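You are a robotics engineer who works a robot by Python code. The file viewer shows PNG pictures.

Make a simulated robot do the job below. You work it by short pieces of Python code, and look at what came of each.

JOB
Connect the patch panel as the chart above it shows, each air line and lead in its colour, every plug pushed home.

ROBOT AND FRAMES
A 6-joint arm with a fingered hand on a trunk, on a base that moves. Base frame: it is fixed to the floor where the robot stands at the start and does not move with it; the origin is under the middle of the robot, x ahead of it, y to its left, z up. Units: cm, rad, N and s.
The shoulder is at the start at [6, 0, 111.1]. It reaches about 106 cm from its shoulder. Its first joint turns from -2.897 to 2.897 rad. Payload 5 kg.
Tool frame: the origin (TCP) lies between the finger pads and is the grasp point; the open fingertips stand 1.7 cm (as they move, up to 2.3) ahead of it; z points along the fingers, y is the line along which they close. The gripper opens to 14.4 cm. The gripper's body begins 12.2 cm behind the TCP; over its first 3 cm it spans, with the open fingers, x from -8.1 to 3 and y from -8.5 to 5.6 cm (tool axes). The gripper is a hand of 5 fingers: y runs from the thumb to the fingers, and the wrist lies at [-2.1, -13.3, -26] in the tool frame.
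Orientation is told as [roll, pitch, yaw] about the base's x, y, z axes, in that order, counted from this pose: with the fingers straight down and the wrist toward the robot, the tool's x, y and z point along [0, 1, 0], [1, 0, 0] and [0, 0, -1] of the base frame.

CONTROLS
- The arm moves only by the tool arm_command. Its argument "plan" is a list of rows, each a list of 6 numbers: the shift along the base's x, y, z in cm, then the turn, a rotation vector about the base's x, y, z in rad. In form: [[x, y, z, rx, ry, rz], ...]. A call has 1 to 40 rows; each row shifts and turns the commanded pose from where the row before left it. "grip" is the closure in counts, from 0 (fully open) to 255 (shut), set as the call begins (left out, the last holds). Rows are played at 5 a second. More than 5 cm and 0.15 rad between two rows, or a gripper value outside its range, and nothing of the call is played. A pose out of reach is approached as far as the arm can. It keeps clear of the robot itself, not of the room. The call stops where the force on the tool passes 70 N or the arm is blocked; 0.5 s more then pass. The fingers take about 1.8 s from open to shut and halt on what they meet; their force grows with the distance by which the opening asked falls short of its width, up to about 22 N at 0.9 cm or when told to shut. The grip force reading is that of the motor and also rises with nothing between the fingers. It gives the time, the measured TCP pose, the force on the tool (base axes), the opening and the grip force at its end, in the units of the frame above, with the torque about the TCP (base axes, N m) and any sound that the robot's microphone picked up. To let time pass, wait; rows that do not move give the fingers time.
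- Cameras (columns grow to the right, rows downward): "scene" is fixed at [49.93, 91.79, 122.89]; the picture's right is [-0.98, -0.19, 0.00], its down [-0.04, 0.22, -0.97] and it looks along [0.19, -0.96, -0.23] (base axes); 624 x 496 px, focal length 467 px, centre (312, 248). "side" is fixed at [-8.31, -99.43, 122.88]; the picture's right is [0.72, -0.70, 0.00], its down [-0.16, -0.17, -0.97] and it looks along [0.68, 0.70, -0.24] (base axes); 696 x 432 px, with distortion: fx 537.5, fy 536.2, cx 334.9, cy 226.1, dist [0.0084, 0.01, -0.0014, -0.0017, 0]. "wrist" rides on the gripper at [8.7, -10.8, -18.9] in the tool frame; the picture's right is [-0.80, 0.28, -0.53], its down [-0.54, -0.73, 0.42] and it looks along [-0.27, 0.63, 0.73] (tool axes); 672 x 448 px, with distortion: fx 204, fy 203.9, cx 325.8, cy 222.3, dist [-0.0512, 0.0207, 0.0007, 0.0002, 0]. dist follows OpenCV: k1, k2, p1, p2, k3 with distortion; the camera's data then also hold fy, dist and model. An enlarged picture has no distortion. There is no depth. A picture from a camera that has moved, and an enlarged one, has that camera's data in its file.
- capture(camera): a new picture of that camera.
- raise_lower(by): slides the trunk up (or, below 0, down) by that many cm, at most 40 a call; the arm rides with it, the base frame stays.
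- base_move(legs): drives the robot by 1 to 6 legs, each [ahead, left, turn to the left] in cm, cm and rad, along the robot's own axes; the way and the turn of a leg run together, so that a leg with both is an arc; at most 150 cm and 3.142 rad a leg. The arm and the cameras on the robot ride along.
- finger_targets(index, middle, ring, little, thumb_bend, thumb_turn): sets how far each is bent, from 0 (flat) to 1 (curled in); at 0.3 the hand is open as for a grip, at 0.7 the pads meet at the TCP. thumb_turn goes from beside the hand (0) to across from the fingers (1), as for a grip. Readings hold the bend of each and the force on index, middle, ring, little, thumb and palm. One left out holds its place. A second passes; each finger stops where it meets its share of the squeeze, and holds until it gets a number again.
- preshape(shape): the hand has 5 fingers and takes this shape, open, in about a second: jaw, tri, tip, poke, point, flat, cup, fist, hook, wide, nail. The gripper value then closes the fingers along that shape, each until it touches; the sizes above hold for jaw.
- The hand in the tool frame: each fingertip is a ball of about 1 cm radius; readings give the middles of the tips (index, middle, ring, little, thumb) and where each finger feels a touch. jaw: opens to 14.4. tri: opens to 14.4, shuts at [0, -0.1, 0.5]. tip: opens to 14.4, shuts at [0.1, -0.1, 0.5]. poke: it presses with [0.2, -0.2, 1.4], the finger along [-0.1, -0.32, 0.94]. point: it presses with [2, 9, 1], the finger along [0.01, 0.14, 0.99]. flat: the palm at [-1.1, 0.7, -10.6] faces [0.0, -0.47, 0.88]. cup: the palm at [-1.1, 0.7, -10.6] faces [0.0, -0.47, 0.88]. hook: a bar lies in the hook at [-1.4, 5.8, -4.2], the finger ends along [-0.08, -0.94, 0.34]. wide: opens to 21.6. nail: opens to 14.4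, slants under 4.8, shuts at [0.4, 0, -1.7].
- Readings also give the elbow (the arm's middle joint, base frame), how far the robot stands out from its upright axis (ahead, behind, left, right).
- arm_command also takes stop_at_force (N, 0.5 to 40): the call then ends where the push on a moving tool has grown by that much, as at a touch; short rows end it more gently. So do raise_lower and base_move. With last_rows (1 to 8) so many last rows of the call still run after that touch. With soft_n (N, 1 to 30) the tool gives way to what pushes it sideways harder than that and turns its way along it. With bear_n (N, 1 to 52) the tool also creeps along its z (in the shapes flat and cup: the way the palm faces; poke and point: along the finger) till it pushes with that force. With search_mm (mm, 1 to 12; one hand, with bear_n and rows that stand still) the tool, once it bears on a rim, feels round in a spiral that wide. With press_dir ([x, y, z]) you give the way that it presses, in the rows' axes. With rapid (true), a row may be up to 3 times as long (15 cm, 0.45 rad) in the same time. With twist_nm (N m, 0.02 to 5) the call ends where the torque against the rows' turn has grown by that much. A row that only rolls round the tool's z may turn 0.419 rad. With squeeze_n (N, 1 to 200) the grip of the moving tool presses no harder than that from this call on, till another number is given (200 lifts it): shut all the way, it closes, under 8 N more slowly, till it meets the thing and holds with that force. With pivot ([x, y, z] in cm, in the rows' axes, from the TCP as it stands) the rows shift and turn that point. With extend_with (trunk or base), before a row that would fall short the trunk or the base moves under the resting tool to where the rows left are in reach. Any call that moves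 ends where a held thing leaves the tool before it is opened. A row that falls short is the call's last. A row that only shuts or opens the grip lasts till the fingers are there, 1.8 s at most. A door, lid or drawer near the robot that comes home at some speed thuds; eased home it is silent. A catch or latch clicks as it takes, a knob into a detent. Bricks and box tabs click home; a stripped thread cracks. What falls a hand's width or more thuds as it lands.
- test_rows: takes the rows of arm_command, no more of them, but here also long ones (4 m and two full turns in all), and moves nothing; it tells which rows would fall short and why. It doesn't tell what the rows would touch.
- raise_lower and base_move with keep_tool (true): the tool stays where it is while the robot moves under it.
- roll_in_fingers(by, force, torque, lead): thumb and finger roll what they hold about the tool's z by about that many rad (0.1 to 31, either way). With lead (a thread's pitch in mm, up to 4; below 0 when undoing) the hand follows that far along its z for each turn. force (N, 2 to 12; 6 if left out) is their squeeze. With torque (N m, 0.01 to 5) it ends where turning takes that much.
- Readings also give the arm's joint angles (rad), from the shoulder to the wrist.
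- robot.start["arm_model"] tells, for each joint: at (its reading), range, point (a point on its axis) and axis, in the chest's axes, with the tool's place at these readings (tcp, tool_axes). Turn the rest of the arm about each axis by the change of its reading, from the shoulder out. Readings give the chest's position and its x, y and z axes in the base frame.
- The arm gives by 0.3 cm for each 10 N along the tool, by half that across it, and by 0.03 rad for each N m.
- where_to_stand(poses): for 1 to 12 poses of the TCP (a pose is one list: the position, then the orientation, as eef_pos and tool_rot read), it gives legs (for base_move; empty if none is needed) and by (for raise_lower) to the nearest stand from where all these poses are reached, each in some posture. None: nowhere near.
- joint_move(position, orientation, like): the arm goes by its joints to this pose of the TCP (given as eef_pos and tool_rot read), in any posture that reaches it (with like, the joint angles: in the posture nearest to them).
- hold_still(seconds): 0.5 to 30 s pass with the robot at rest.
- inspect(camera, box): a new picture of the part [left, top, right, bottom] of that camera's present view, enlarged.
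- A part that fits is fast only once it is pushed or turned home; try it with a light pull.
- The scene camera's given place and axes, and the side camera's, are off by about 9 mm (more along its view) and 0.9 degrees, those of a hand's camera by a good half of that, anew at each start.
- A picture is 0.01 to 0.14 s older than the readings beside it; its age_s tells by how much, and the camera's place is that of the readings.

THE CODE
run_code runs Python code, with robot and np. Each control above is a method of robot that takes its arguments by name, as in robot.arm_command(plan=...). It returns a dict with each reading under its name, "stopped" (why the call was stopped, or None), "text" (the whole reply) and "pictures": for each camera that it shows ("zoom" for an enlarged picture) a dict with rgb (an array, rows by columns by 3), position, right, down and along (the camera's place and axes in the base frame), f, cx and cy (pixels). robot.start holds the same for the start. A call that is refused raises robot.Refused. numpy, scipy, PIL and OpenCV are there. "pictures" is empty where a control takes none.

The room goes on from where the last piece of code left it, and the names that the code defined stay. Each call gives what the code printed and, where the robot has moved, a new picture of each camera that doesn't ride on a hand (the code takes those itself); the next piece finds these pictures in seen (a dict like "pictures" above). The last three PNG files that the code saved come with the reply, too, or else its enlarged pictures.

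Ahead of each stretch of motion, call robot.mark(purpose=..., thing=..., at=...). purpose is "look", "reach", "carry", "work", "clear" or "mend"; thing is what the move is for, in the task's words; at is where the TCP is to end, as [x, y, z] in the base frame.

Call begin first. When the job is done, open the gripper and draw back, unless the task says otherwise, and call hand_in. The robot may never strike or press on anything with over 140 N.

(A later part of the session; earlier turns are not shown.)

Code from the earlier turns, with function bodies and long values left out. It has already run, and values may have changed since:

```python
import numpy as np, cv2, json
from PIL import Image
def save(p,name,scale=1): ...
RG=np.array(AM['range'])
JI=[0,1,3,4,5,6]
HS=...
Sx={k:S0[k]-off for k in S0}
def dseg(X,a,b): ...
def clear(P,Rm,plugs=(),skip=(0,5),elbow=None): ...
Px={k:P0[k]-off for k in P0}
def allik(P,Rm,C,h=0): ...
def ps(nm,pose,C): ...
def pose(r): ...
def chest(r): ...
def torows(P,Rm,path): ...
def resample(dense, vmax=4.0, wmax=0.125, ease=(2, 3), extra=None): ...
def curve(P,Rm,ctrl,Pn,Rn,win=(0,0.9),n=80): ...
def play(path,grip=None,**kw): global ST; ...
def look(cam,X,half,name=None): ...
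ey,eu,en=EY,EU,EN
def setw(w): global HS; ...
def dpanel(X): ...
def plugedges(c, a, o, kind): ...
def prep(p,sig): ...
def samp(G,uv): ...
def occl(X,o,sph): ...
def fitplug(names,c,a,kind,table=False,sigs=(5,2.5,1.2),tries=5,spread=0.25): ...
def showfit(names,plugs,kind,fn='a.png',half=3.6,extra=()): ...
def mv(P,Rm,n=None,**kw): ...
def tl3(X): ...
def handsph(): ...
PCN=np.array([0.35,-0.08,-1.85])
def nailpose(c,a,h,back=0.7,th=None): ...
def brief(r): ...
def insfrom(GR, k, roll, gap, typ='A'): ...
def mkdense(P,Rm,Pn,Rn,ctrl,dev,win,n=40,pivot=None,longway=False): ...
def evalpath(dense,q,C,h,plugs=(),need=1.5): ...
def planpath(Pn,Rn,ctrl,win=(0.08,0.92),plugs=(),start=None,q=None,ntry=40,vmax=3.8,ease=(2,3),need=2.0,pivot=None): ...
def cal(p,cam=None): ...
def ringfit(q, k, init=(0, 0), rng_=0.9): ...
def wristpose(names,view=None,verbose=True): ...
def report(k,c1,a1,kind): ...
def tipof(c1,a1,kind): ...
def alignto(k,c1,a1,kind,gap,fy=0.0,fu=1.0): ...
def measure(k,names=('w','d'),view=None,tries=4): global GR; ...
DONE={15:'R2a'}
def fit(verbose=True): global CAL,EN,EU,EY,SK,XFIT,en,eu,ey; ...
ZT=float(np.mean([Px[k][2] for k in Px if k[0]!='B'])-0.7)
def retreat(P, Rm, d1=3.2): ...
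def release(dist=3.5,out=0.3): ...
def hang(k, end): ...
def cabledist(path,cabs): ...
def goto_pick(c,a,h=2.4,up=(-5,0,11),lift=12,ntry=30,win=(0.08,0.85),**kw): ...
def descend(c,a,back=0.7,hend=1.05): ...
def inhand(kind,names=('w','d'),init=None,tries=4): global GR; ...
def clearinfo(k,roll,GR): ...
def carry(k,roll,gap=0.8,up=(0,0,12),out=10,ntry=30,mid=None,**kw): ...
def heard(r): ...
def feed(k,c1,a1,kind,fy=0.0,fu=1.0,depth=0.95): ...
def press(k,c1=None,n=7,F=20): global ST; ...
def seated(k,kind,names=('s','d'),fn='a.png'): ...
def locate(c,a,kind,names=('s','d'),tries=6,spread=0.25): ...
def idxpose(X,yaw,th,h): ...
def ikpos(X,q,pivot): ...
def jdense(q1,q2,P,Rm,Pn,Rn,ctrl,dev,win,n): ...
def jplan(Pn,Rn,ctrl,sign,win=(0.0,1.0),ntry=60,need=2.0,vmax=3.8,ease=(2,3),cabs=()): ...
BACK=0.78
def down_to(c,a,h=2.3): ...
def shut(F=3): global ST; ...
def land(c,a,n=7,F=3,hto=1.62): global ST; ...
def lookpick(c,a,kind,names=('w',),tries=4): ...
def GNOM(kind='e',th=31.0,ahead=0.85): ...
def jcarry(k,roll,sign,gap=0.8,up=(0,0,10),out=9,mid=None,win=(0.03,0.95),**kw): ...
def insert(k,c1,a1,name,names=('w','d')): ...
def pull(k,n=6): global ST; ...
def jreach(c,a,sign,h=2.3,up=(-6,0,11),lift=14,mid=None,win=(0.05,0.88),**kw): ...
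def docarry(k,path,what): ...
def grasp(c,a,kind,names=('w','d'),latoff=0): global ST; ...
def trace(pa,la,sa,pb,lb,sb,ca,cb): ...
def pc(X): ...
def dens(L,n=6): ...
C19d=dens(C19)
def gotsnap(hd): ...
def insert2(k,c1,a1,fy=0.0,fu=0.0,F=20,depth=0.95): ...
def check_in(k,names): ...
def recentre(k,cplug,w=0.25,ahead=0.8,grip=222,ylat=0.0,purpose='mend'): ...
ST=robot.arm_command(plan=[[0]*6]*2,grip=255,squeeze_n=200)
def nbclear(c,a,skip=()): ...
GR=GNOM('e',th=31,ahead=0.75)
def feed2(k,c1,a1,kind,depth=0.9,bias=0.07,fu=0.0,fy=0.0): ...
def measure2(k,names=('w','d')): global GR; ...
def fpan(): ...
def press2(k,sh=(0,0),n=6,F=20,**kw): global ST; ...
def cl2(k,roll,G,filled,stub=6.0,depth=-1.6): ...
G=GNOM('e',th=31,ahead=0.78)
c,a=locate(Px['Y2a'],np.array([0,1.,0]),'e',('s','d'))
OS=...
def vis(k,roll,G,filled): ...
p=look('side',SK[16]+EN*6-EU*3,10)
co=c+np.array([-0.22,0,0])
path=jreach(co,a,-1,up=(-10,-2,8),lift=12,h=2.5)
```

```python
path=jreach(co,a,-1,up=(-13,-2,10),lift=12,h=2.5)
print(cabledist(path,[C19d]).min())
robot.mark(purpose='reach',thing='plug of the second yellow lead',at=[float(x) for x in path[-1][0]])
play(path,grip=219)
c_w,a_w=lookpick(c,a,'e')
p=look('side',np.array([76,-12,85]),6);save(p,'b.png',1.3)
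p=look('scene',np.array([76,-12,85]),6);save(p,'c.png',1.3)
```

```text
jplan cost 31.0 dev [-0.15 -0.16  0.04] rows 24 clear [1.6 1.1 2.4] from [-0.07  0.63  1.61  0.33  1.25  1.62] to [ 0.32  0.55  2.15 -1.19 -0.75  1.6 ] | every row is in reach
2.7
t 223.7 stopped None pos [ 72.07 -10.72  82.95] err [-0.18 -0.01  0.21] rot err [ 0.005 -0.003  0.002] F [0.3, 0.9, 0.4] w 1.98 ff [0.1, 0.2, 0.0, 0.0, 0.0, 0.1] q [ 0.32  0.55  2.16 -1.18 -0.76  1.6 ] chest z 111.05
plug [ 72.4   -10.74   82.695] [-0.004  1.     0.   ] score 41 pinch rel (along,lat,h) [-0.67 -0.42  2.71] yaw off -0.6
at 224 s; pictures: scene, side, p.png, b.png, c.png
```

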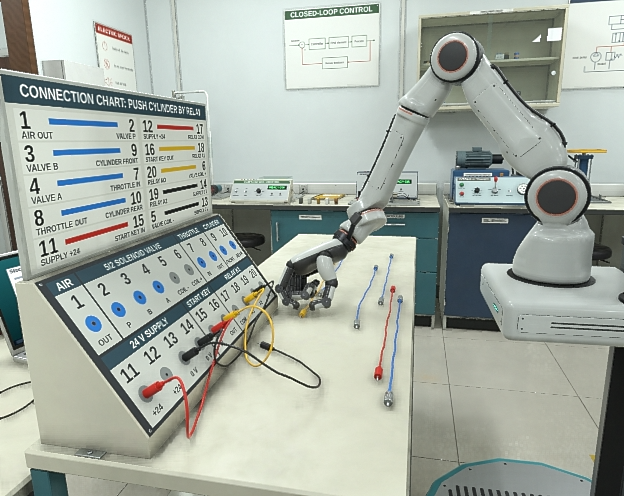

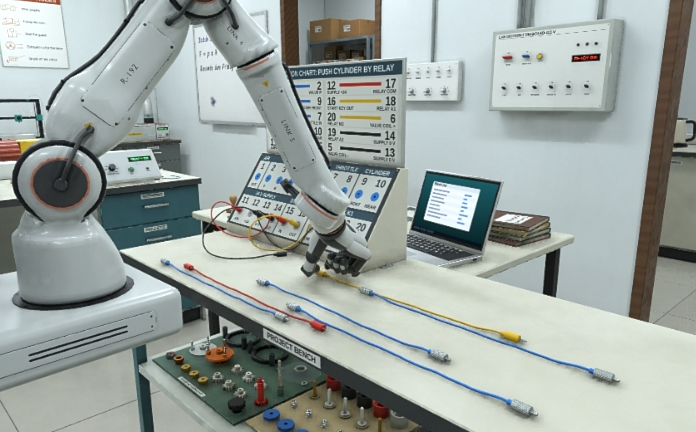

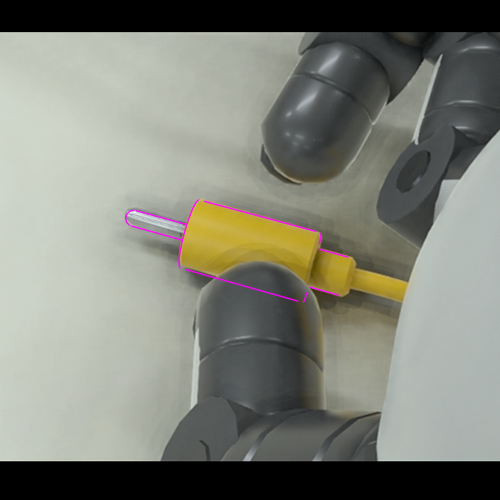

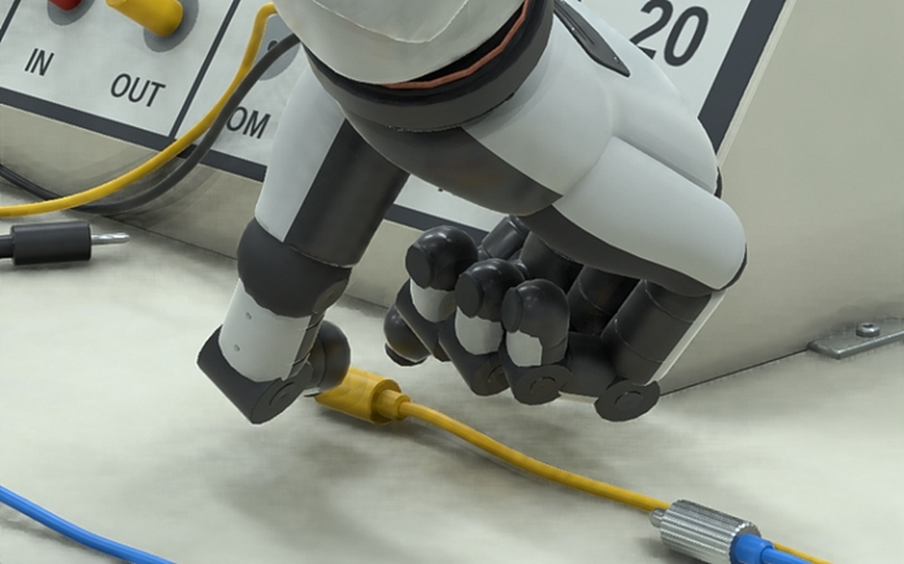

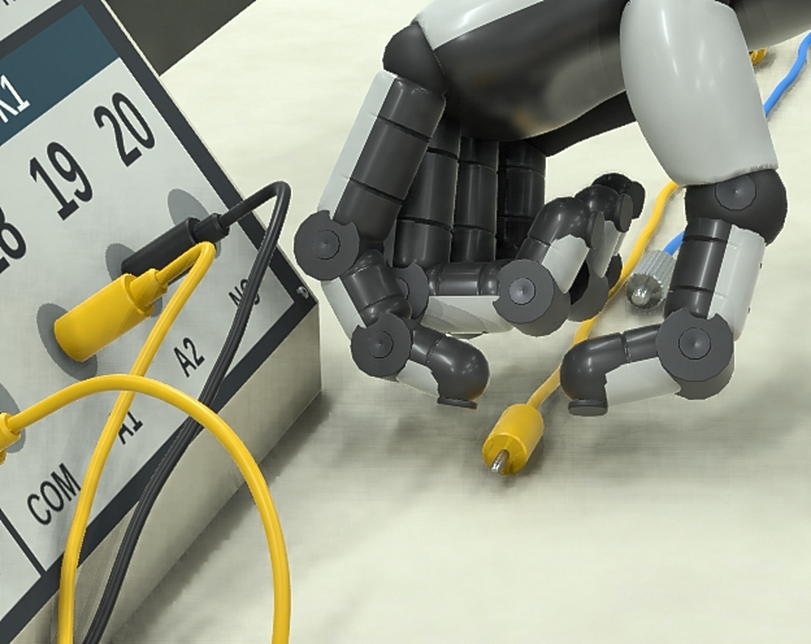

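```python
c=(c+c_w)/2;a=(a+a_w)/2;a/=np.linalg.norm(a)
robot.mark(purpose='reach',thing='plug of the second yellow lead',at=[float(x) for x in nailpose(c,a,1.3,BACK)[0]])
grasp(c,a,'e',('w','s'),latoff=-0.27)
```

```text
landed h 1.26 along -0.72 lat 0.03 F [-0.1, -1.2, 3.2] [-0.1, -0.21, 0.8] ff [1.5, 0.0, 0.0, 0.0, 2.5, 0.1] touch [[-0.34, 1.39, -0.7], None, None, None, [-0.46, -2.32, -0.79]]
{'t': 226.5, 'stopped': None, 'eef_pos': [72.2, -10.74, 81.43], 'force': [-0.3, -0.4, 1.8], 'mean force': [-0.27, -0.2, 2.56], 'width': 0.99, 'grip_force': 3.3, 'finger forces': [2.5, 0.0, 0.0, 0.0, 4.2, 0.0], 'touch': [[0.27, 0.67, -1.43], None, None, None, [-0.13, -1.16, -1.21]]} tips [0.39, 1.37, -1.64] [0.41, -1.62, -1.94] []
at 226 s; pictures: scene, side, a.png
```

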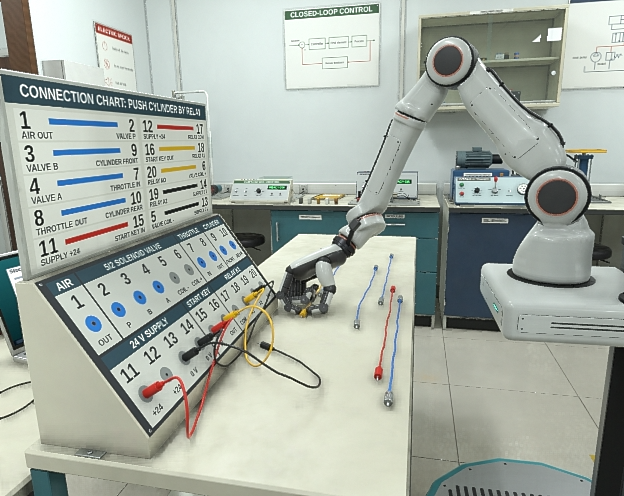

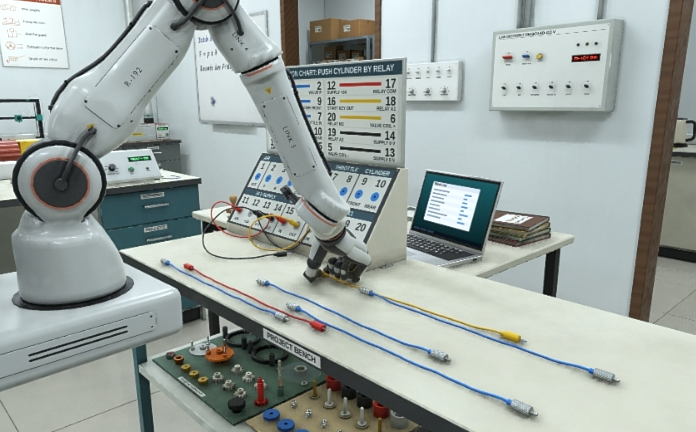

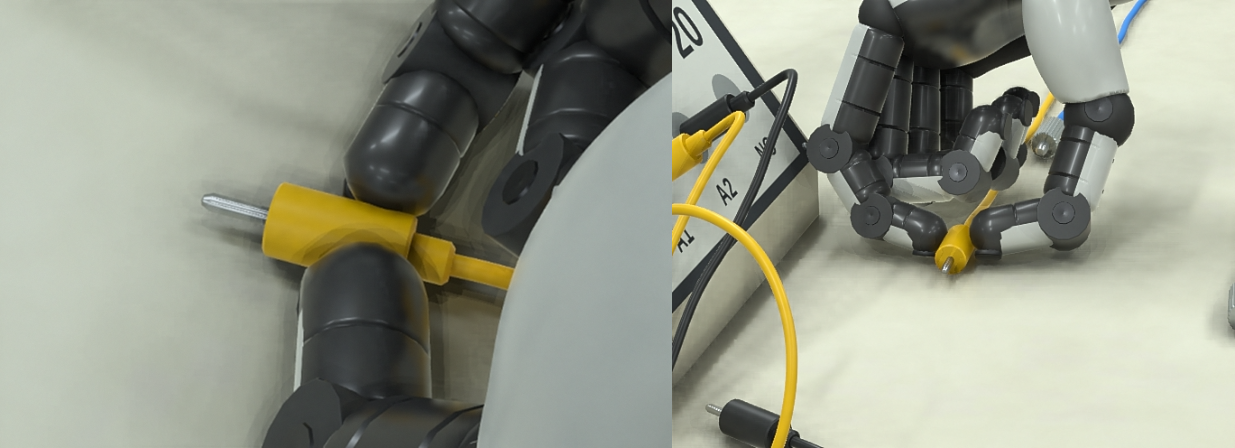

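```python
def docarry(k,path,what,sq=200):
    P,Rm=pose(ST);path=[(P+[0,0,0.15],Rm),(P+[0,0,0.55],Rm)]+[p for p in path if p[0][2]>P[2]+0.9 or np.linalg.norm(p[0]-P)>3]
    robot.mark(purpose='carry',thing='%s to socket %d'%(what,k),at=[float(x) for x in path[-1][0]])
    play(path,grip=255,squeeze_n=sq);brief(ST)
def showpath(path,step=3):
    for P_,R_ in path[::step]: print((P_+R_@PCN).round(1),'z',R_[:,2].round(2),'a',(R_@GR['a']).round(2),np.round(clear(P_,R_,list(DONE)),1))
GR=GNOM('e',th=31,ahead=0.75)
path=jcarry(20,-88,+1,up=(-2,-1,9),out=6)
showpath(path);print(cabledist(path,[C19d]))
```

```text
jplan cost 32.3 dev [ 0.41  0.2  -0.18] rows 25 clear [0.3 0.6 4.8] from [ 0.32  0.58  2.15 -1.15 -0.75  1.55] to [0.32 0.72 1.57 0.31 1.47 1.26] | every row is in reach
[ 71.9 -11.5  84.3] z [ 0.02  0.52 -0.85] a [0.01 1.   0.01] [1.4 1.5 6.2]
[ 71.6 -11.8  87.6] z [ 0.12  0.46 -0.88] a [ 0.33  0.94 -0.05] [4.6 3.9 7.1]
[ 71.8 -12.   89.8] z [ 0.17  0.45 -0.88] a [ 0.61  0.79 -0.07] [6.3 5.3 7.9]
[ 72.3 -12.1  91.3] z [ 0.19  0.51 -0.84] a [ 0.81  0.58 -0.08] [7.  6.2 7.5]
[ 72.9 -12.2  92.4] z [ 0.22  0.61 -0.76] a [ 0.92  0.37 -0.11] [7.2 6.7 6.9]
[ 73.7 -12.2  93.1] z [ 0.28  0.71 -0.64] a [ 0.97  0.17 -0.19] [7.1 7.  6.5]
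[ 74.9 -12.2  93.6] z [ 0.35  0.79 -0.51] a [ 0.95  0.03 -0.32] [6.6 6.8 6.1]
[ 76.8 -12.2  93.1] z [ 0.41  0.83 -0.38] a [ 0.87 -0.03 -0.49] [5.7 5.7 5.4]
[ 79.2 -12.3  91.2] z [ 0.43  0.84 -0.32] a [ 0.82 -0.02 -0.58] [3.8 3.1 4.8]
[6.  6.1 6.6 6.9 7.1 7.4 7.7 7.8 7.8 7.6 7.3 7.  6.8 6.7 6.7 6.7 6.5 6.4 6.2 6.  5.7 5.3 4.8 4.4 4.4]
at 226 s; pictures: scene, side
```

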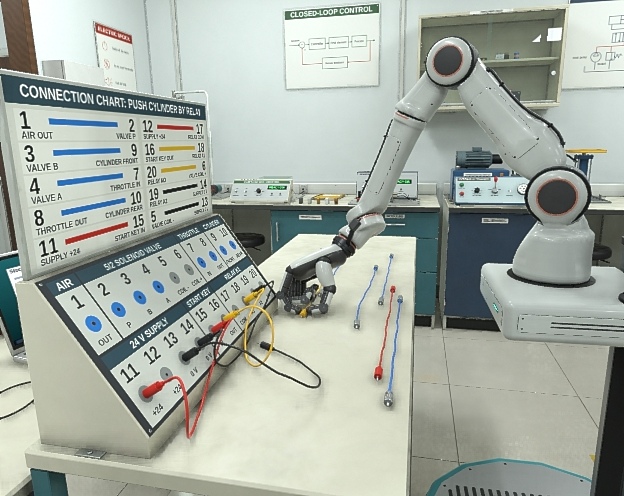

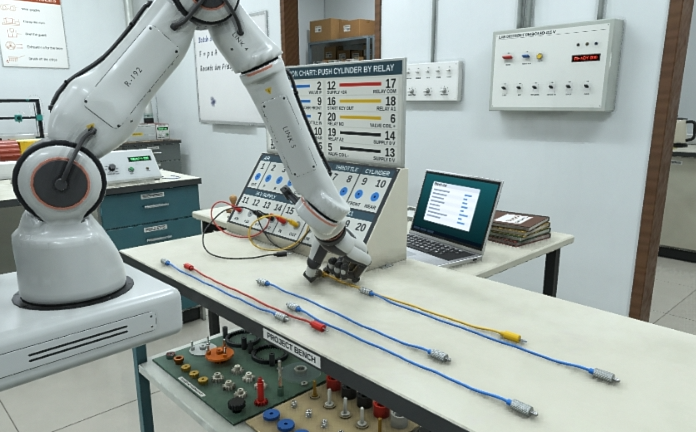

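```python
docarry(20,path,'yellow lead plug',sq=14)
c1,a1=measure2(20,('w','s','d'))
```

```text
t 232.4 stopped None pos [ 79.71 -10.53  90.75] err [-0.04 -0.01  0.03] rot err [-0.001 -0.001  0.003] F [0.1, -0.7, -0.2] w 0.59 ff [9.0, 0.0, 0.0, 0.1, 9.1, 0.1] q [0.32 0.72 1.57 0.3  1.48 1.25] chest z 111.05
{'t': 232.4, 'stopped': None, 'eef_pos': [79.71, -10.53, 90.75], 'force': [0.1, -0.7, -0.2], 'mean force': None, 'width': 0.59, 'grip_force': 6.1, 'finger forces': [9.0, 0.0, 0.0, 0.1, 9.1, 0.1], 'touch': [[0.28, 0.49, -1.28], None, None, None, [0.29, -0.58, -1.2]]} tips [0.52, 1.22, -1.56] [0.28, -1.5, -1.84] []
wrist rings [19, 20, 20] corr [ 0.048  0.123  0.077  0.    -0.    -0.   ] res 0.009908022177479658
tip (y,u,n) [-0.09  0.06  0.59] axis err deg (y,u) [-2.1  0.1] tool c [ 0.851 -0.155 -0.729] a [ 0.877 -0.02   0.481]
tip (y,u,n) [-0.08  0.06  0.59] axis err deg (y,u) [-2.1  0.1] tool c [ 0.851 -0.157 -0.731] a [ 0.876 -0.019  0.481]
score 109
at 232 s; pictures: scene, side, a.png
```

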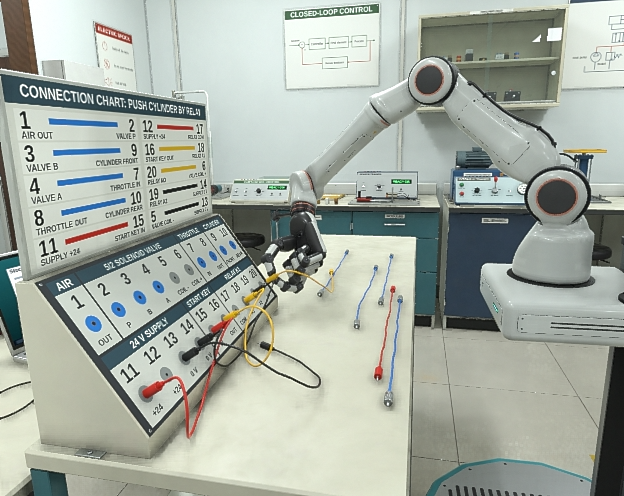

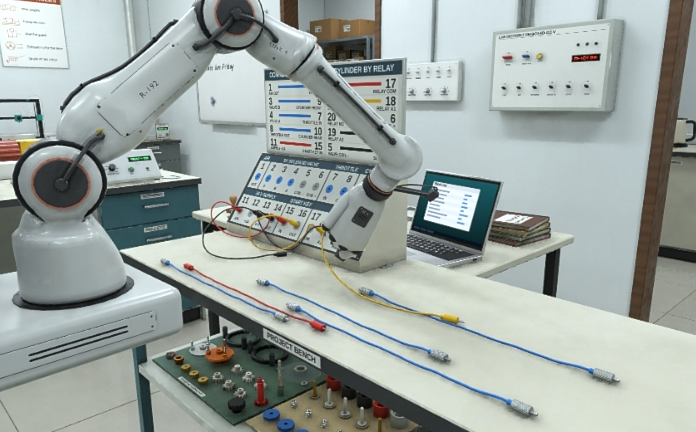

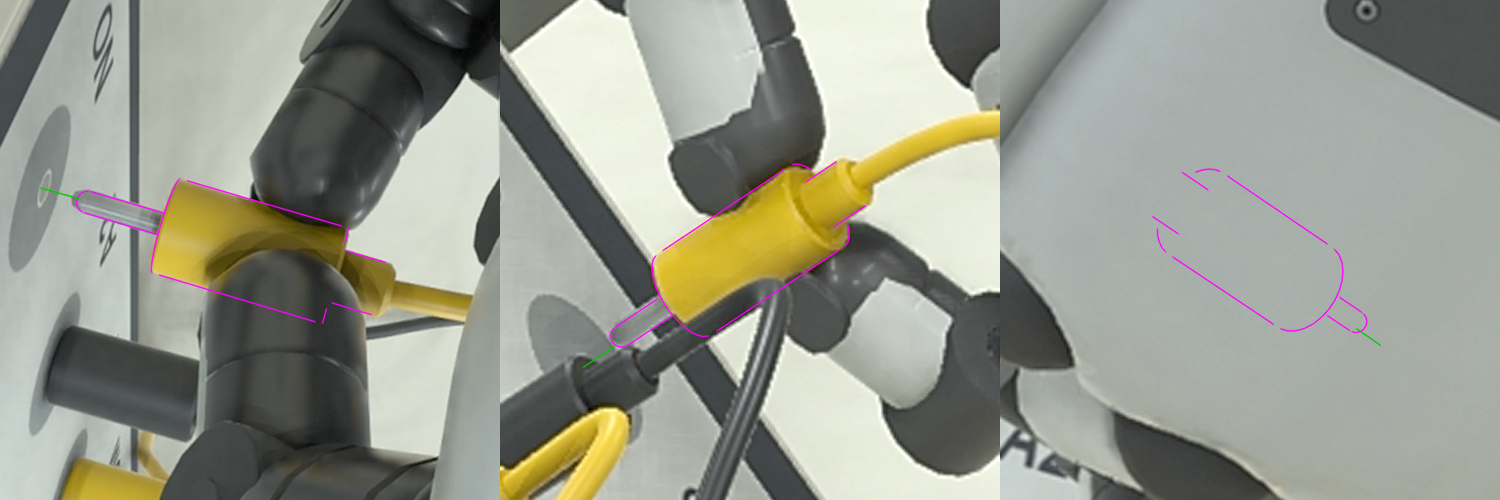

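```python
def home(k,F=22,sq=None,n=9):
    f=fpan();sh=np.clip(np.array([f[0],f[1]])*0.05,-0.25,0.25);kw={} if sq is None else dict(grip=255,squeeze_n=sq)
    hd=press2(k,tuple(sh),n=n,F=F,**kw)
    if not gotsnap(hd) and ST['fingertips'][0][0]<0.85:
        f=fpan();sh=np.clip(np.array([f[0],f[1]])*0.04,-0.2,0.2);hd=press2(k,tuple(sh),n=6,F=F+3)
    if gotsnap(hd): pull(k);return True
    print('NO SNAP');return False
d=feed2(20,c1,a1,'e');print(fpan())
ok=home(20,sq=17) if d>0.3 else False
c2,a2=check_in(20,('w','s'))
```

```text
t 235.1 stopped stopped in row 9: the force on the tool changed by as much as was asked; the commanded pose now lies on the row's line, as far along as the tool got pos [ 80.81 -10.46  89.93] err [-0.09 -0.02  0.09] rot err [-0.001 -0.    -0.003] F [-1.1, -0.3, 0.7] w 0.51 ff [12.0, 0.1, 0.1, 0.0, 12.2, 0.1] q [0.31 0.76 1.53 0.31 1.47 1.26] chest z 111.04
depth by arm 0.77 F 1.3 [-0.01, 0.01, 0.0] [0.52, 1.22, -1.56] [0.28, -1.5, -1.84] []
[-0.3 -0.1  1.3]
press: F(y,u,n) [-2.1 -1.2 10.9] moved [-0.18 -0.07 -1.03] ff 18.1 16.2 w 0.56 [0.6, 1.32, -1.64] [0.07, -1.43, -1.85] stopped None []
press: F(y,u,n) [-1.1  1.7 22.9] moved [ 0.11 -0.12 -0.49] ff 26.6 18.8 w 0.61 [0.62, 1.25, -1.62] [-0.05, -1.46, -1.85] stopped None ['heard: snap']
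pull: F -5.1 moved 0.40 []
tip (y,u,n) [ 0.29 -0.51 -1.26] axis err deg (y,u) [10.  -7.2] tool c [ 0.471  0.063 -1.204] a [0.75  0.104 0.653]
at 240 s; pictures: scene, side, a.png
```

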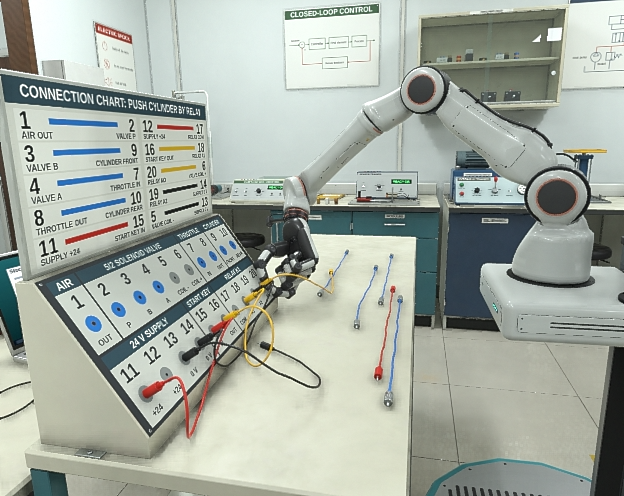

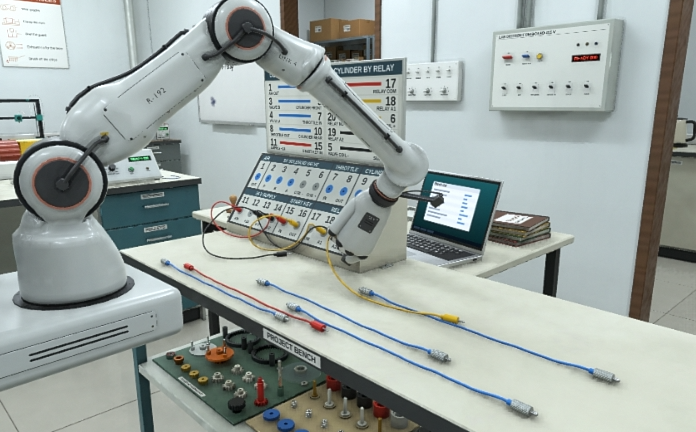

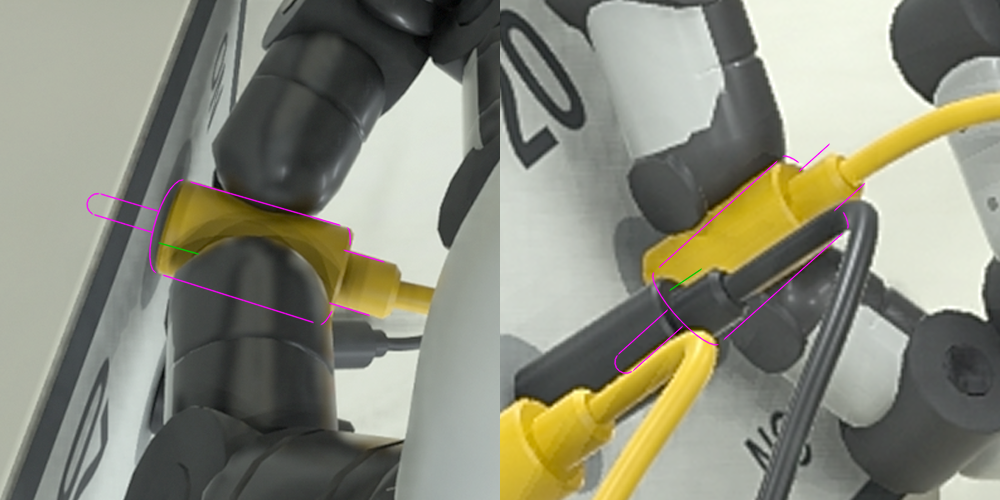

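```python
release();DONE[20]='Y2a';seated(20,'e',('w','s'),fn='q.png')
pa=look('side',Px['B3a'],2.5,'d');pb=look('scene',Px['B3a'],2.5,'s');pc_=look('side',Px['B3b'],2.5,'d2')
Image.fromarray(np.hstack([cv2.resize(p['rgb'],(int(p['rgb'].shape[1]*430/p['rgb'].shape[0]),430)) for p in (pa,pb,pc_)])).save('b.png')
c,a=locate(Px['B3a'],np.array([0,1.,0]),'a',('s','d'))
```

```text
t 243.3 stopped None pos [ 78.73 -13.03  91.39] err [-0.02 -0.02 -0.05] rot err [-0.002  0.001 -0.005] F [1.1, 0.7, 1.0] w 2.4 ff [0.0, 0.0, 0.1, 0.0, 0.0, 0.1] q [0.36 0.71 1.57 0.27 1.51 1.22] chest z 111.07
plug [59.167 -5.947 82.695] [-0.097  0.995  0.   ] yaw 95.6 score 59
at 243 s; pictures: scene, side, q.png, b.png, a.png
```

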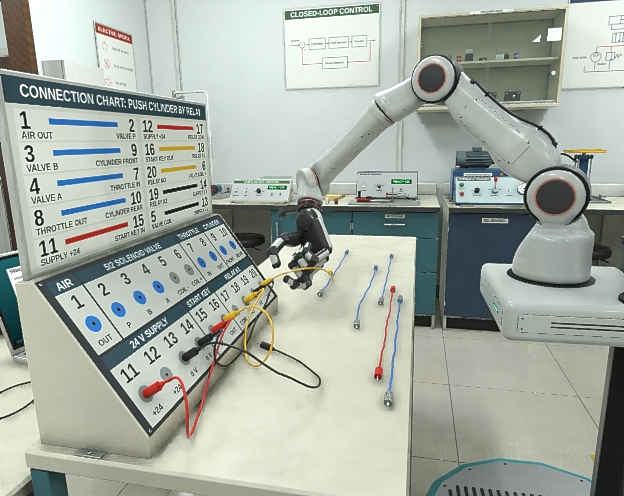

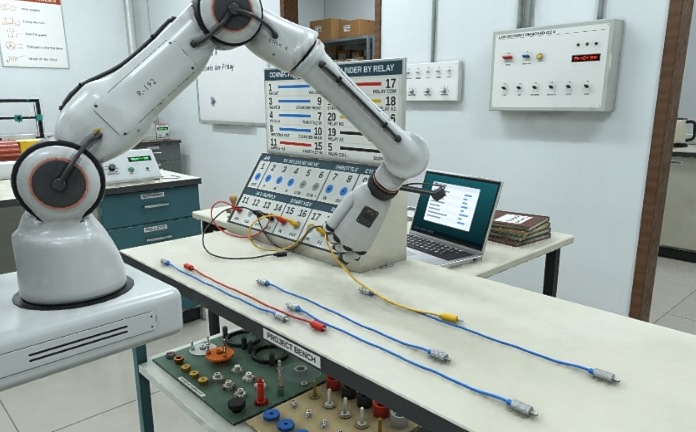

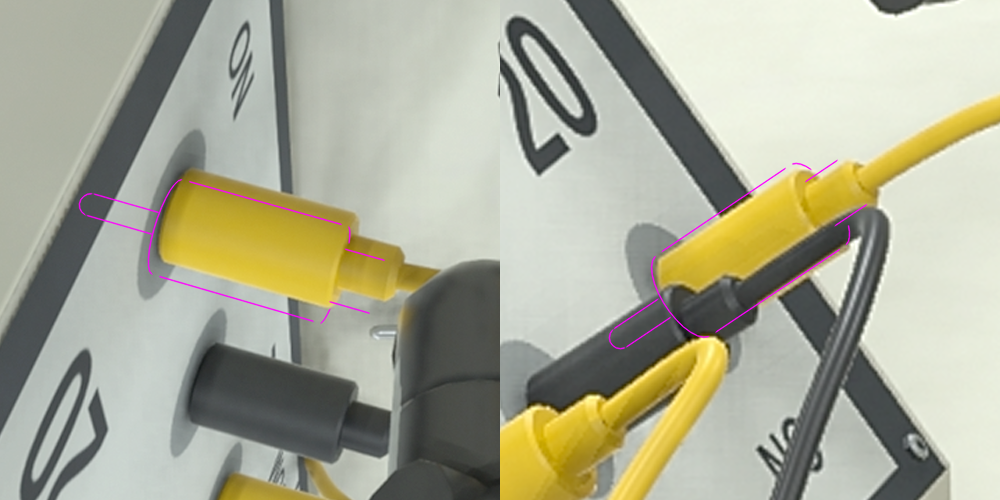

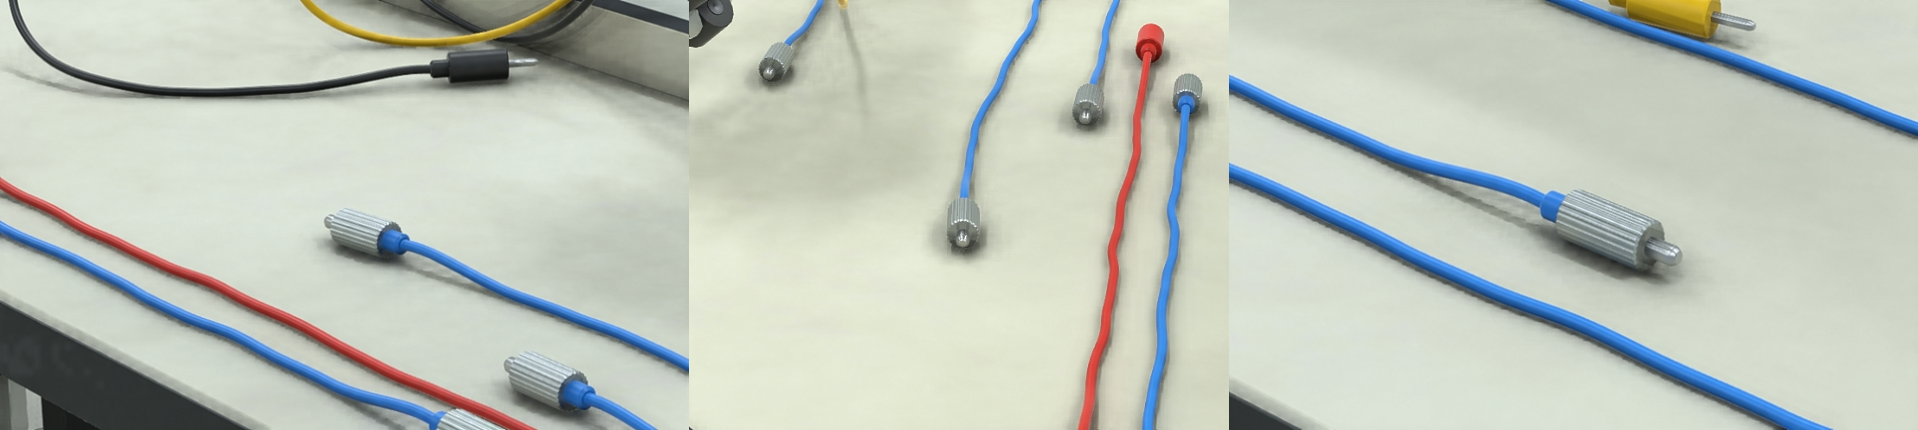

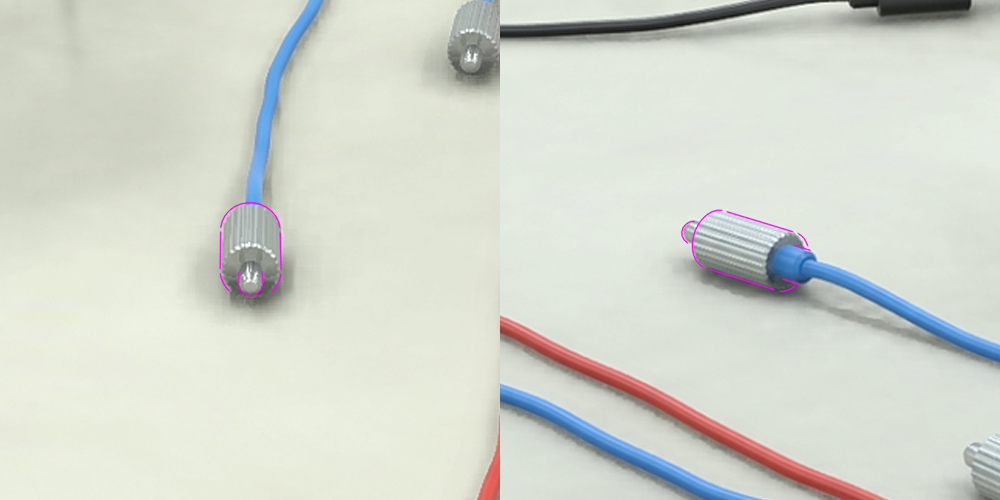

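```python
allk=list(range(1,21))
for r in (-60,-75,-90,-100,-110,-120,-135,45,60,75,90,105,120): cl2(5,r,G,allk)
print()
for r in (-75,-100,-110,-120): cl2(1,r,G,allk)
for r in (-75,-100,-110,-120): cl2(8,r,G,allk)
print(RG)
```

```text
5 -60 cam -1.0/0.3 table 14.1 {7: (1.4, -0.8, 4)} [-0.25  1.02  0.66 -0.26  1.88  1.75]
5 -75 cam -2.9/2.4 table 13.1 {7: (2.1, 0.5, 22)} [-0.18  0.88  0.98  0.1   1.58  1.82]
5 -90 cam 0.1/4.9 table 12.2 {7: (1.9, -1.0, 22)} [-0.13  0.79  1.23  0.45  1.38  1.78]
5 -100 cam 1.3/5.4 table 11.8 {7: (2.3, -0.1, 22)} [-0.11  0.76  1.36  0.69  1.29  1.7 ]
5 -110 cam 1.3/5.4 table 11.5 {6: (2.0, 1.2, 8), 7: (1.6, -0.7, 9), 9: (0.9, 1.2, 27)} [-0.09  0.75  1.48  0.94  1.24  1.58]
5 -120 cam 1.3/5.4 table 11.4 {6: (1.3, 1.0, 8), 7: (1.1, -0.6, 9), 9: (-0.4, -0.2, 27), 10: (0.9, 1.2, 27)} [-0.08  0.74  1.59  1.18  1.24  1.44]
5 -135 cam 1.3/5.4 table 10.5 {6: (0.7, 0.5, 7), 7: (1.5, 0.8, 8)} [-0.1   0.77  1.71  1.5   1.32  1.23]
5 45 cam 1.2/5.3 table 14.5 {3: (1.5, 0.8, 8), 4: (0.7, 0.5, 7)} 
5 60 cam 1.2/5.3 table 13.7 {1: (-0.4, -0.2, 27), 3: (1.1, -0.6, 9), 4: (1.3, 1.0, 8)} 
5 75 cam 1.2/5.4 table 12.2 {3: (2.0, -0.1, 9)} [-0.76  1.55  0.26 -2.42  2.23  0.63]  [-0.76  1.61  0.15 -2.42  2.22  0.58]
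5 90 cam 1.2/5.4 table 7.3 {3: (1.9, -1.0, 22), 11: (-1.5, -1.5, 27)} [-0.76  1.33  0.81 -2.53  2.15  0.86]
5 105 cam 1.3/5.4 table 3.0 {3: (2.1, 0.5, 22), 12: (1.8, 0.7, 28)} [-0.75  1.24  1.09 -2.72  2.12  0.93]
5 120 cam 2.9/5.4 table -0.3 {3: (1.4, -0.8, 4), 14: (2.6, 1.0, 9)} 

1 -75 cam -2.9/2.3 table 13.1 {3: (2.1, 0.5, 22)} 
1 -100 cam 1.3/5.4 table 11.8 {3: (2.3, -0.1, 22)} [-0.42  0.97  0.99  0.73  1.09  2.09]
1 -110 cam 1.3/5.4 table 11.5 {2: (2.0, 1.2, 8), 3: (1.6, -0.7, 9), 5: (0.9, 1.2, 27)} [-0.42  0.92  1.16  1.06  0.96  1.93]
1 -120 cam 1.3/5.4 table 11.4 {2: (1.3, 1.0, 8), 3: (1.1, -0.6, 9), 5: (-0.4, -0.2, 27), 6: (0.9, 1.2, 27)} [-0.43  0.9   1.29  1.4   0.92  1.7 ]
8 -75 cam 0.6/2.4 table 13.1 {10: (2.1, 0.5, 22)} [0.06 0.82 1.08 0.03 1.69 1.55]
8 -100 cam 6.5/6.6 table 11.8 {10: (2.3, -0.1, 22)} [0.16 0.76 1.37 0.52 1.52 1.48]
8 -110 cam 7.2/7.0 table 11.5 {9: (2.0, 1.2, 8), 10: (1.6, -0.7, 9)} [0.18 0.75 1.47 0.71 1.5  1.41]
8 -120 cam 7.3/7.0 table 11.4 {9: (1.3, 1.0, 8), 10: (1.1, -0.6, 9)} [0.2  0.75 1.57 0.9  1.5  1.33]
[[-2.862  2.862]
 [-1.466  2.059]
 [ 0.     0.   ]
 [ 0.035  2.566]
 [-2.862  2.862]
 [-2.862  2.862]
 [-3.002  3.002]]
at 243 s; pictures: none, as the robot has not moved
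```

```python
def pk(x,y,yaw): return nailpose(np.array([x,y,ZT+0.7]),np.array([np.cos(np.radians(yaw)),np.sin(np.radians(yaw)),0]),1.3,BACK)
POS={'R1a':pk(53.1,16.2,90),'i12':insfrom(G,12,-75,-1.6),'R1b':pk(56,-3,-105),'i17':insfrom(G,17,-75,-1.6),'B1a':pk(51.1,24,90),'i1':insfrom(G,1,-100,-1.6),'B1b':pk(55,5,-105),'i2':insfrom(G,2,-100,-1.6),'K2a':pk(75.9,8.5,-45),'i5':insfrom(G,5,-100,-1.6),'B3a':pk(59.2,-6,95),'i3':insfrom(G,3,-100,-1.6),'B2a':pk(54.5,-22,90),'Y2b':pk(70,-50,-90),'B3b':pk(61,-12,-105),'B2b':pk(58,-15,-105),'B4a':pk(70.8,-26.4,90),'B4b':pk(69,-45,-95),'i10':insfrom(G,10,-100,-1.6)}
import time
t0=time.time()
for C in ((12,-13,118),(4,-13,111),(4,-13,118),(6,-5,118),(0,-5,111),(2,0,115),(4,5,115),(0,10,111),(4,20,115)):
    out=[]
    for nm,pz in POS.items():
        s=allik(*pz,np.array(C,float));m=[np.minimum(q-RG[:,0],RG[:,1]-q)[JI].min() for q in s]
        tag=''.join(('+' if q[5]>0 else '-') for q,mm in zip(s,m) if mm>0.04)
        out.append(nm+':'+(tag or 'X'))
    print(C,' '.join(out))
print(time.time()-t0)
```

```text
(12, -13, 118) R1a:X i12:+- R1b:+- i17:+- B1a:- i1:+- B1b:+- i2:+- K2a:+ i5:+- B3a:+- i3:+- B2a:+- Y2b:+ B3b:- B2b:+- B4a:+- B4b:+ i10:+-
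(4, -13, 111) R1a:+- i12:X R1b:- i17:+- B1a:- i1:X B1b:- i2:+- K2a:X i5:+- B3a:+- i3:+- B2a:+- Y2b:+ B3b:- B2b:- B4a:+- B4b:+- i10:+-
(4, -13, 118) R1a:+- i12:X R1b:- i17:+- B1a:- i1:X B1b:- i2:+- K2a:X i5:+- B3a:+- i3:+- B2a:+- Y2b:X B3b:- B2b:- B4a:+- B4b:X i10:+-
(6, -5, 118) R1a:+- i12:+- R1b:- i17:+- B1a:+- i1:+- B1b:+- i2:+- K2a:+ i5:+- B3a:+- i3:+- B2a:+- Y2b:X B3b:- B2b:- B4a:+- B4b:X i10:+-
(0, -5, 111) R1a:+- i12:X R1b:- i17:+- B1a:+- i1:X B1b:- i2:X K2a:+ i5:+- B3a:+- i3:X B2a:+- Y2b:X B3b:+- B2b:+- B4a:+- B4b:X i10:X
(2, 0, 115) R1a:+- i12:+- R1b:- i17:+- B1a:+- i1:+- B1b:- i2:+- K2a:+ i5:+- B3a:+- i3:+- B2a:+- Y2b:X B3b:+- B2b:- B4a:+- B4b:X i10:X
(4, 5, 115) R1a:+- i12:+- R1b:- i17:+- B1a:X i1:+- B1b:- i2:+- K2a:+ i5:+- B3a:+- i3:+- B2a:+- Y2b:X B3b:+- B2b:X B4a:+- B4b:X i10:X
(0, 10, 111) R1a:+- i12:+- R1b:- i17:X B1a:+- i1:X B1b:- i2:++- K2a:+ i5:X B3a:+- i3:++- B2a:+- Y2b:X B3b:+- B2b:+- B4a:+- B4b:X i10:X
(4, 20, 115) R1a:+- i12:+- R1b:X i17:+- B1a:+- i1:+- B1b:X i2:+- K2a:+- i5:++-- B3a:+- i3:+- B2a:+- Y2b:X B3b:+ B2b:+ B4a:X B4b:X i10:X
55.70796084403992
at 243 s; pictures: none, as the robot has not moved
```

```python
p=robot.inspect(camera='wrist',box=[200,90,500,290])['pictures']['zoom'];save(p,'a.png',1.3)
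ps_=look('scene',SK[20]+EN*7-EU*3,10);save(ps_,'b.png',1.4)
pd_=look('side',SK[20]+EN*7-EU*3,10);save(pd_,'c.png',1.3)
```

```text
at 243 s; pictures: a.png, b.png, c.png
```

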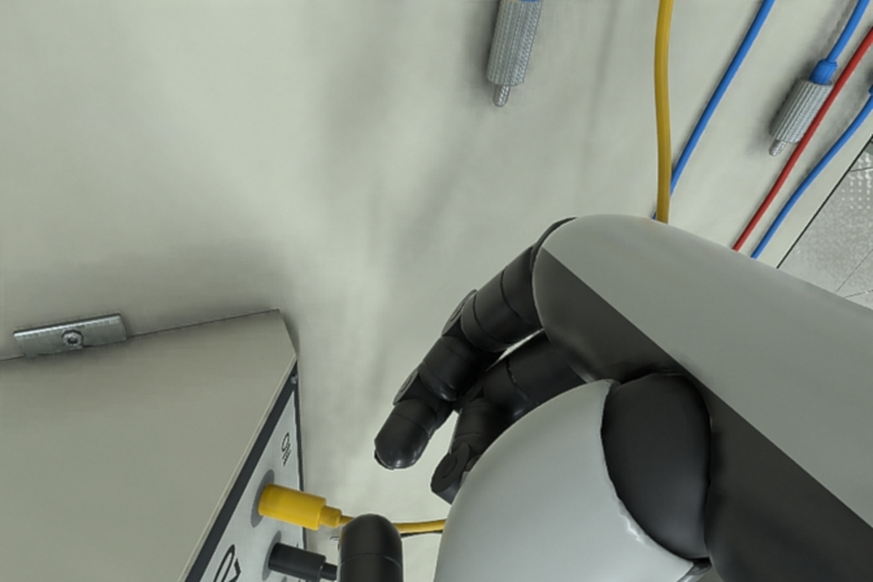

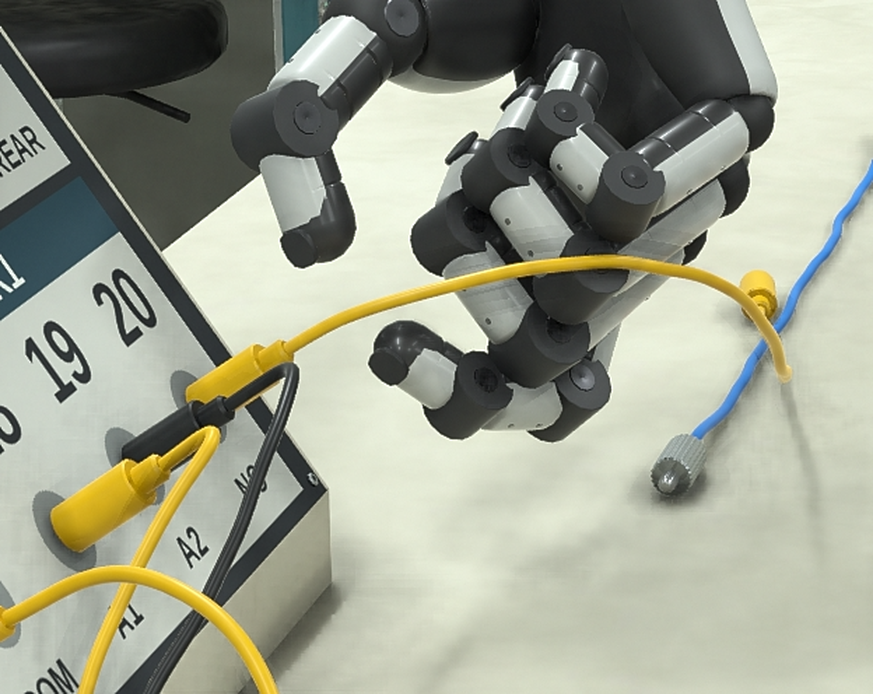

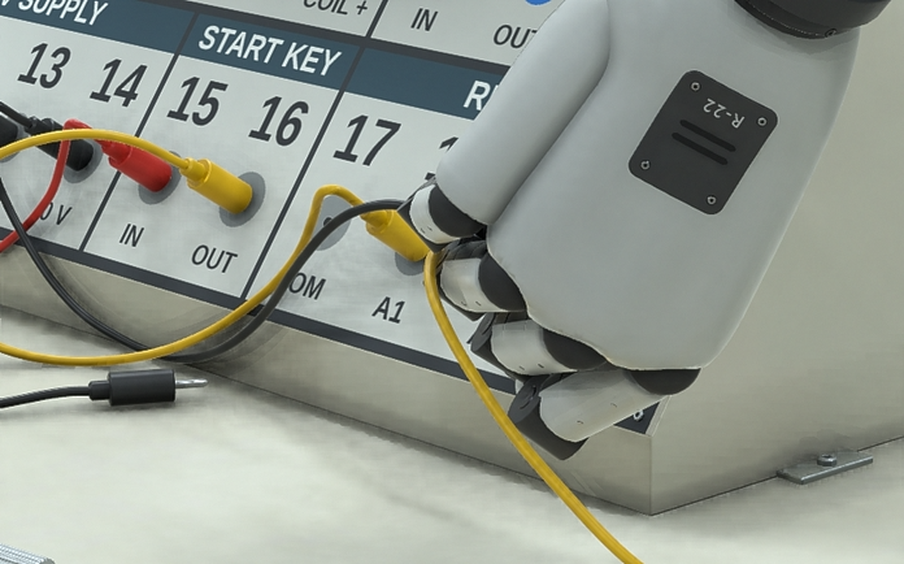

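```python
L20=trace(pd_,[(432,255),(434,290),(452,335),(490,400),(540,465),(590,520),(630,560)],1.3,ps_,[(540,266),(620,262),(690,275),(740,295),(770,330),(785,375)],1.4,'side','scene')
L20=np.vstack([SK[20]+EN*3.3,SK[20]+EN*6,L20]);print(L20.round(1));C20=dens(L20)
P,Rm=pose(ST);setw(2.4)
print(cabledist([(P+[0,0,z],Rm) for z in range(0,8)],[C20]))
for dz in (6.5,):
    print(cabledist([(P+[-6*t,8*t,dz],Rm) for t in np.linspace(0,1,9)],[C20,C19d]))
    print([np.round(clear(P+[-6*t,8*t,dz],Rm,list(DONE)),1) for t in np.linspace(0,1,5)])
```

```text
[[ 80.  -11.6  90.7]
 [ 77.8 -11.5  92.2]
 [ 71.2 -13.9  93. ]
 [ 69.6 -15.7  92.4]
 [ 68.4 -17.8  91.4]
 [ 67.5 -20.4  90. ]
 [ 67.3 -23.   88.4]
 [ 67.3 -25.1  87.1]
 [ 67.4 -26.7  86.1]]
[0.4 0.3 0.8 1.5 1.6 1.7 2.  2.6]
[ 2.3  1.4  0.8 -0.   0.1  1.1  2.2  3.1  4. ]
[array([10.7,  8. ,  4.2]), array([10.7,  9.2,  4.4]), array([10.7, 10.5,  5.5]), array([10.7, 11.8,  7.2]), array([10.7, 13.1,  8.1])]
at 243 s; pictures: none, as the robot has not moved
```

```python
P,Rm=pose(ST)
robot.mark(purpose='clear',thing='seated yellow plug',at=[float(x) for x in P+[0,0,6.3]])
ST=robot.raise_lower(by=6.3);print(ST['eef_pos'],ST['force'],ST['chest position'],ST['stopped'])
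c,a=locate(Px['R1a'],np.array([0,1.,0]),'e',('s','d'))
Pv,Rv=nailpose(np.array([67,0.,ZT]),a,19,BACK);P,Rm=pose(ST);setw(2.5);A_=P+Rm@PCN;B_=Pv+Rv@PCN
path=jplan(Pv,Rv,[A_+[-2,0,5],B_+[2,-4,2]],-1,win=(0.05,1.0))
print(cabledist(path,[C20,C19d]))
```

```text
[78.75, -13.04, 97.56] [-0.1, 0.5, 0.7] [12.2, -12.84, 117.43] None
plug [53.235 16.006 82.695] [0.03 1.   0.  ] yaw 88.3 score 105
jplan cost 31.6 dev [ 0.46  0.19 -0.36] rows 24 clear [10.4  7.8  4. ] from [0.36 0.71 1.57 0.27 1.51 1.22] to [ 0.07  0.14  2.4  -1.2  -0.55  1.78] | every row is in reach
[2.4 2.8 3.2 3.5 3.7 4.  4.3 4.6 4.9 5.3 5.7 6.2 6.7 7.2 7.7 8.3 8.7 9.  9.2 9.3 9.1 8.9 8.8 8.8]
at 245 s; pictures: scene, side, a.png
```

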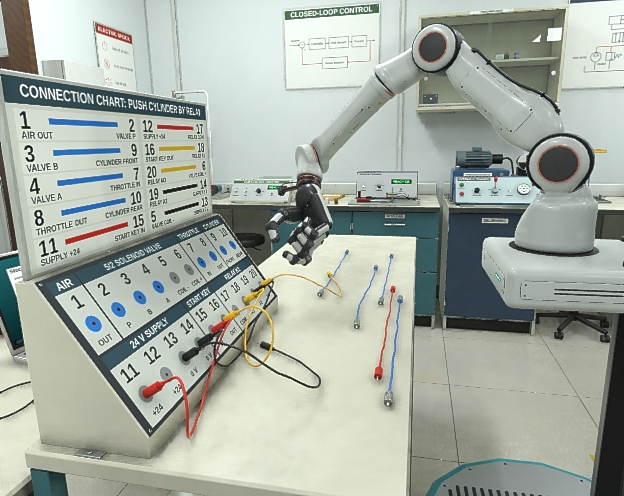

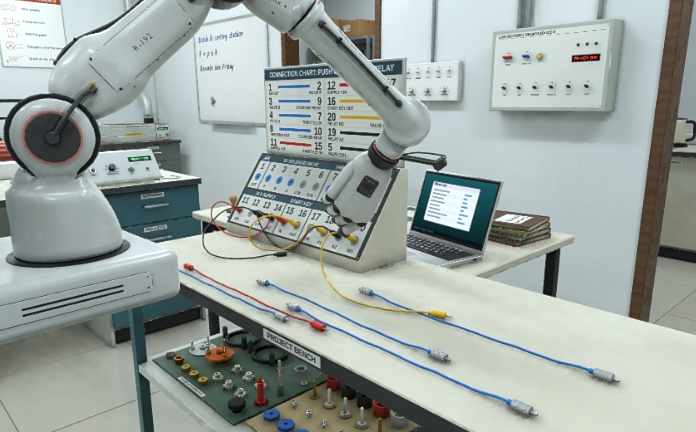

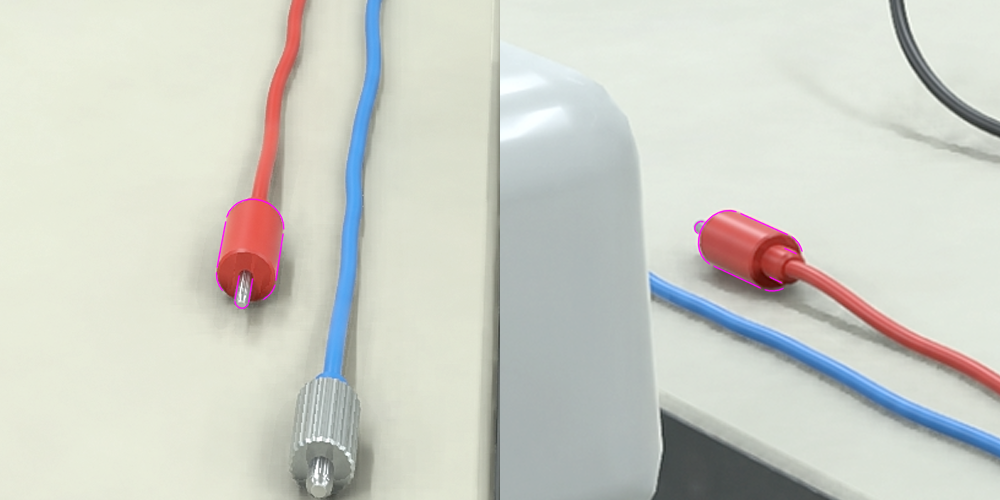

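```python
robot.mark(purpose='reach',thing='plug of the second red lead',at=[float(x) for x in nailpose(c,a,2.3,BACK)[0]])
play(path,grip=219)
ST=robot.base_move(legs=[[-6.5,8.5,0]]);print(ST['robot x, y, heading'],ST['chest position'],ST['eef_pos'],ST['stopped'])
co=c+np.array([0.3,0,0])
ps('pick',nailpose(co,a,1.3,BACK),chest(ST)[0])
Pn,Rn=nailpose(co,a,2.3,BACK);P,Rm=pose(ST);A_=P+Rm@PCN;B_=Pn+Rn@PCN
path=resample(curve(P,Rm,[Pn+(P-Pn)*[0.4,0.3,0.7],Pn+[0,0,5]],Pn,Rn,win=(0,0.7)),vmax=3.5)
print(len(path),robot.test_rows(plan=torows(P,Rm,path))['text'])
```

```text
t 249.8 stopped None pos [66.77 -0.03 99.26] err [-0.31  0.07  0.02] rot err [-0.003  0.002 -0.002] F [0.3, 0.3, 0.0] w 2.03 ff [0.0, 0.0, 0.0, 0.0, 0.1, 0.0] q [ 0.07  0.14  2.41 -1.21 -0.55  1.79] chest z 117.46
[5.66, -4.01, -0.001] [5.8, -3.99, 117.46] [60.48, 8.74, 99.34] None
pick               [-0.16  0.64  2.5   2.47  0.96 -2.59]   [-0.16  0.64  2.5  -0.17 -0.96  1.06]
8 every row is in reach
fingertips at the last pose, as now bent (base frame): [[55.6, 15.3, 84.1], [53.0, 11.3, 87.5], [52.4, 8.7, 87.3], [52.1, 6.8, 87.2], [51.4, 15.2, 84.2]]
at 251 s; pictures: scene, side
```

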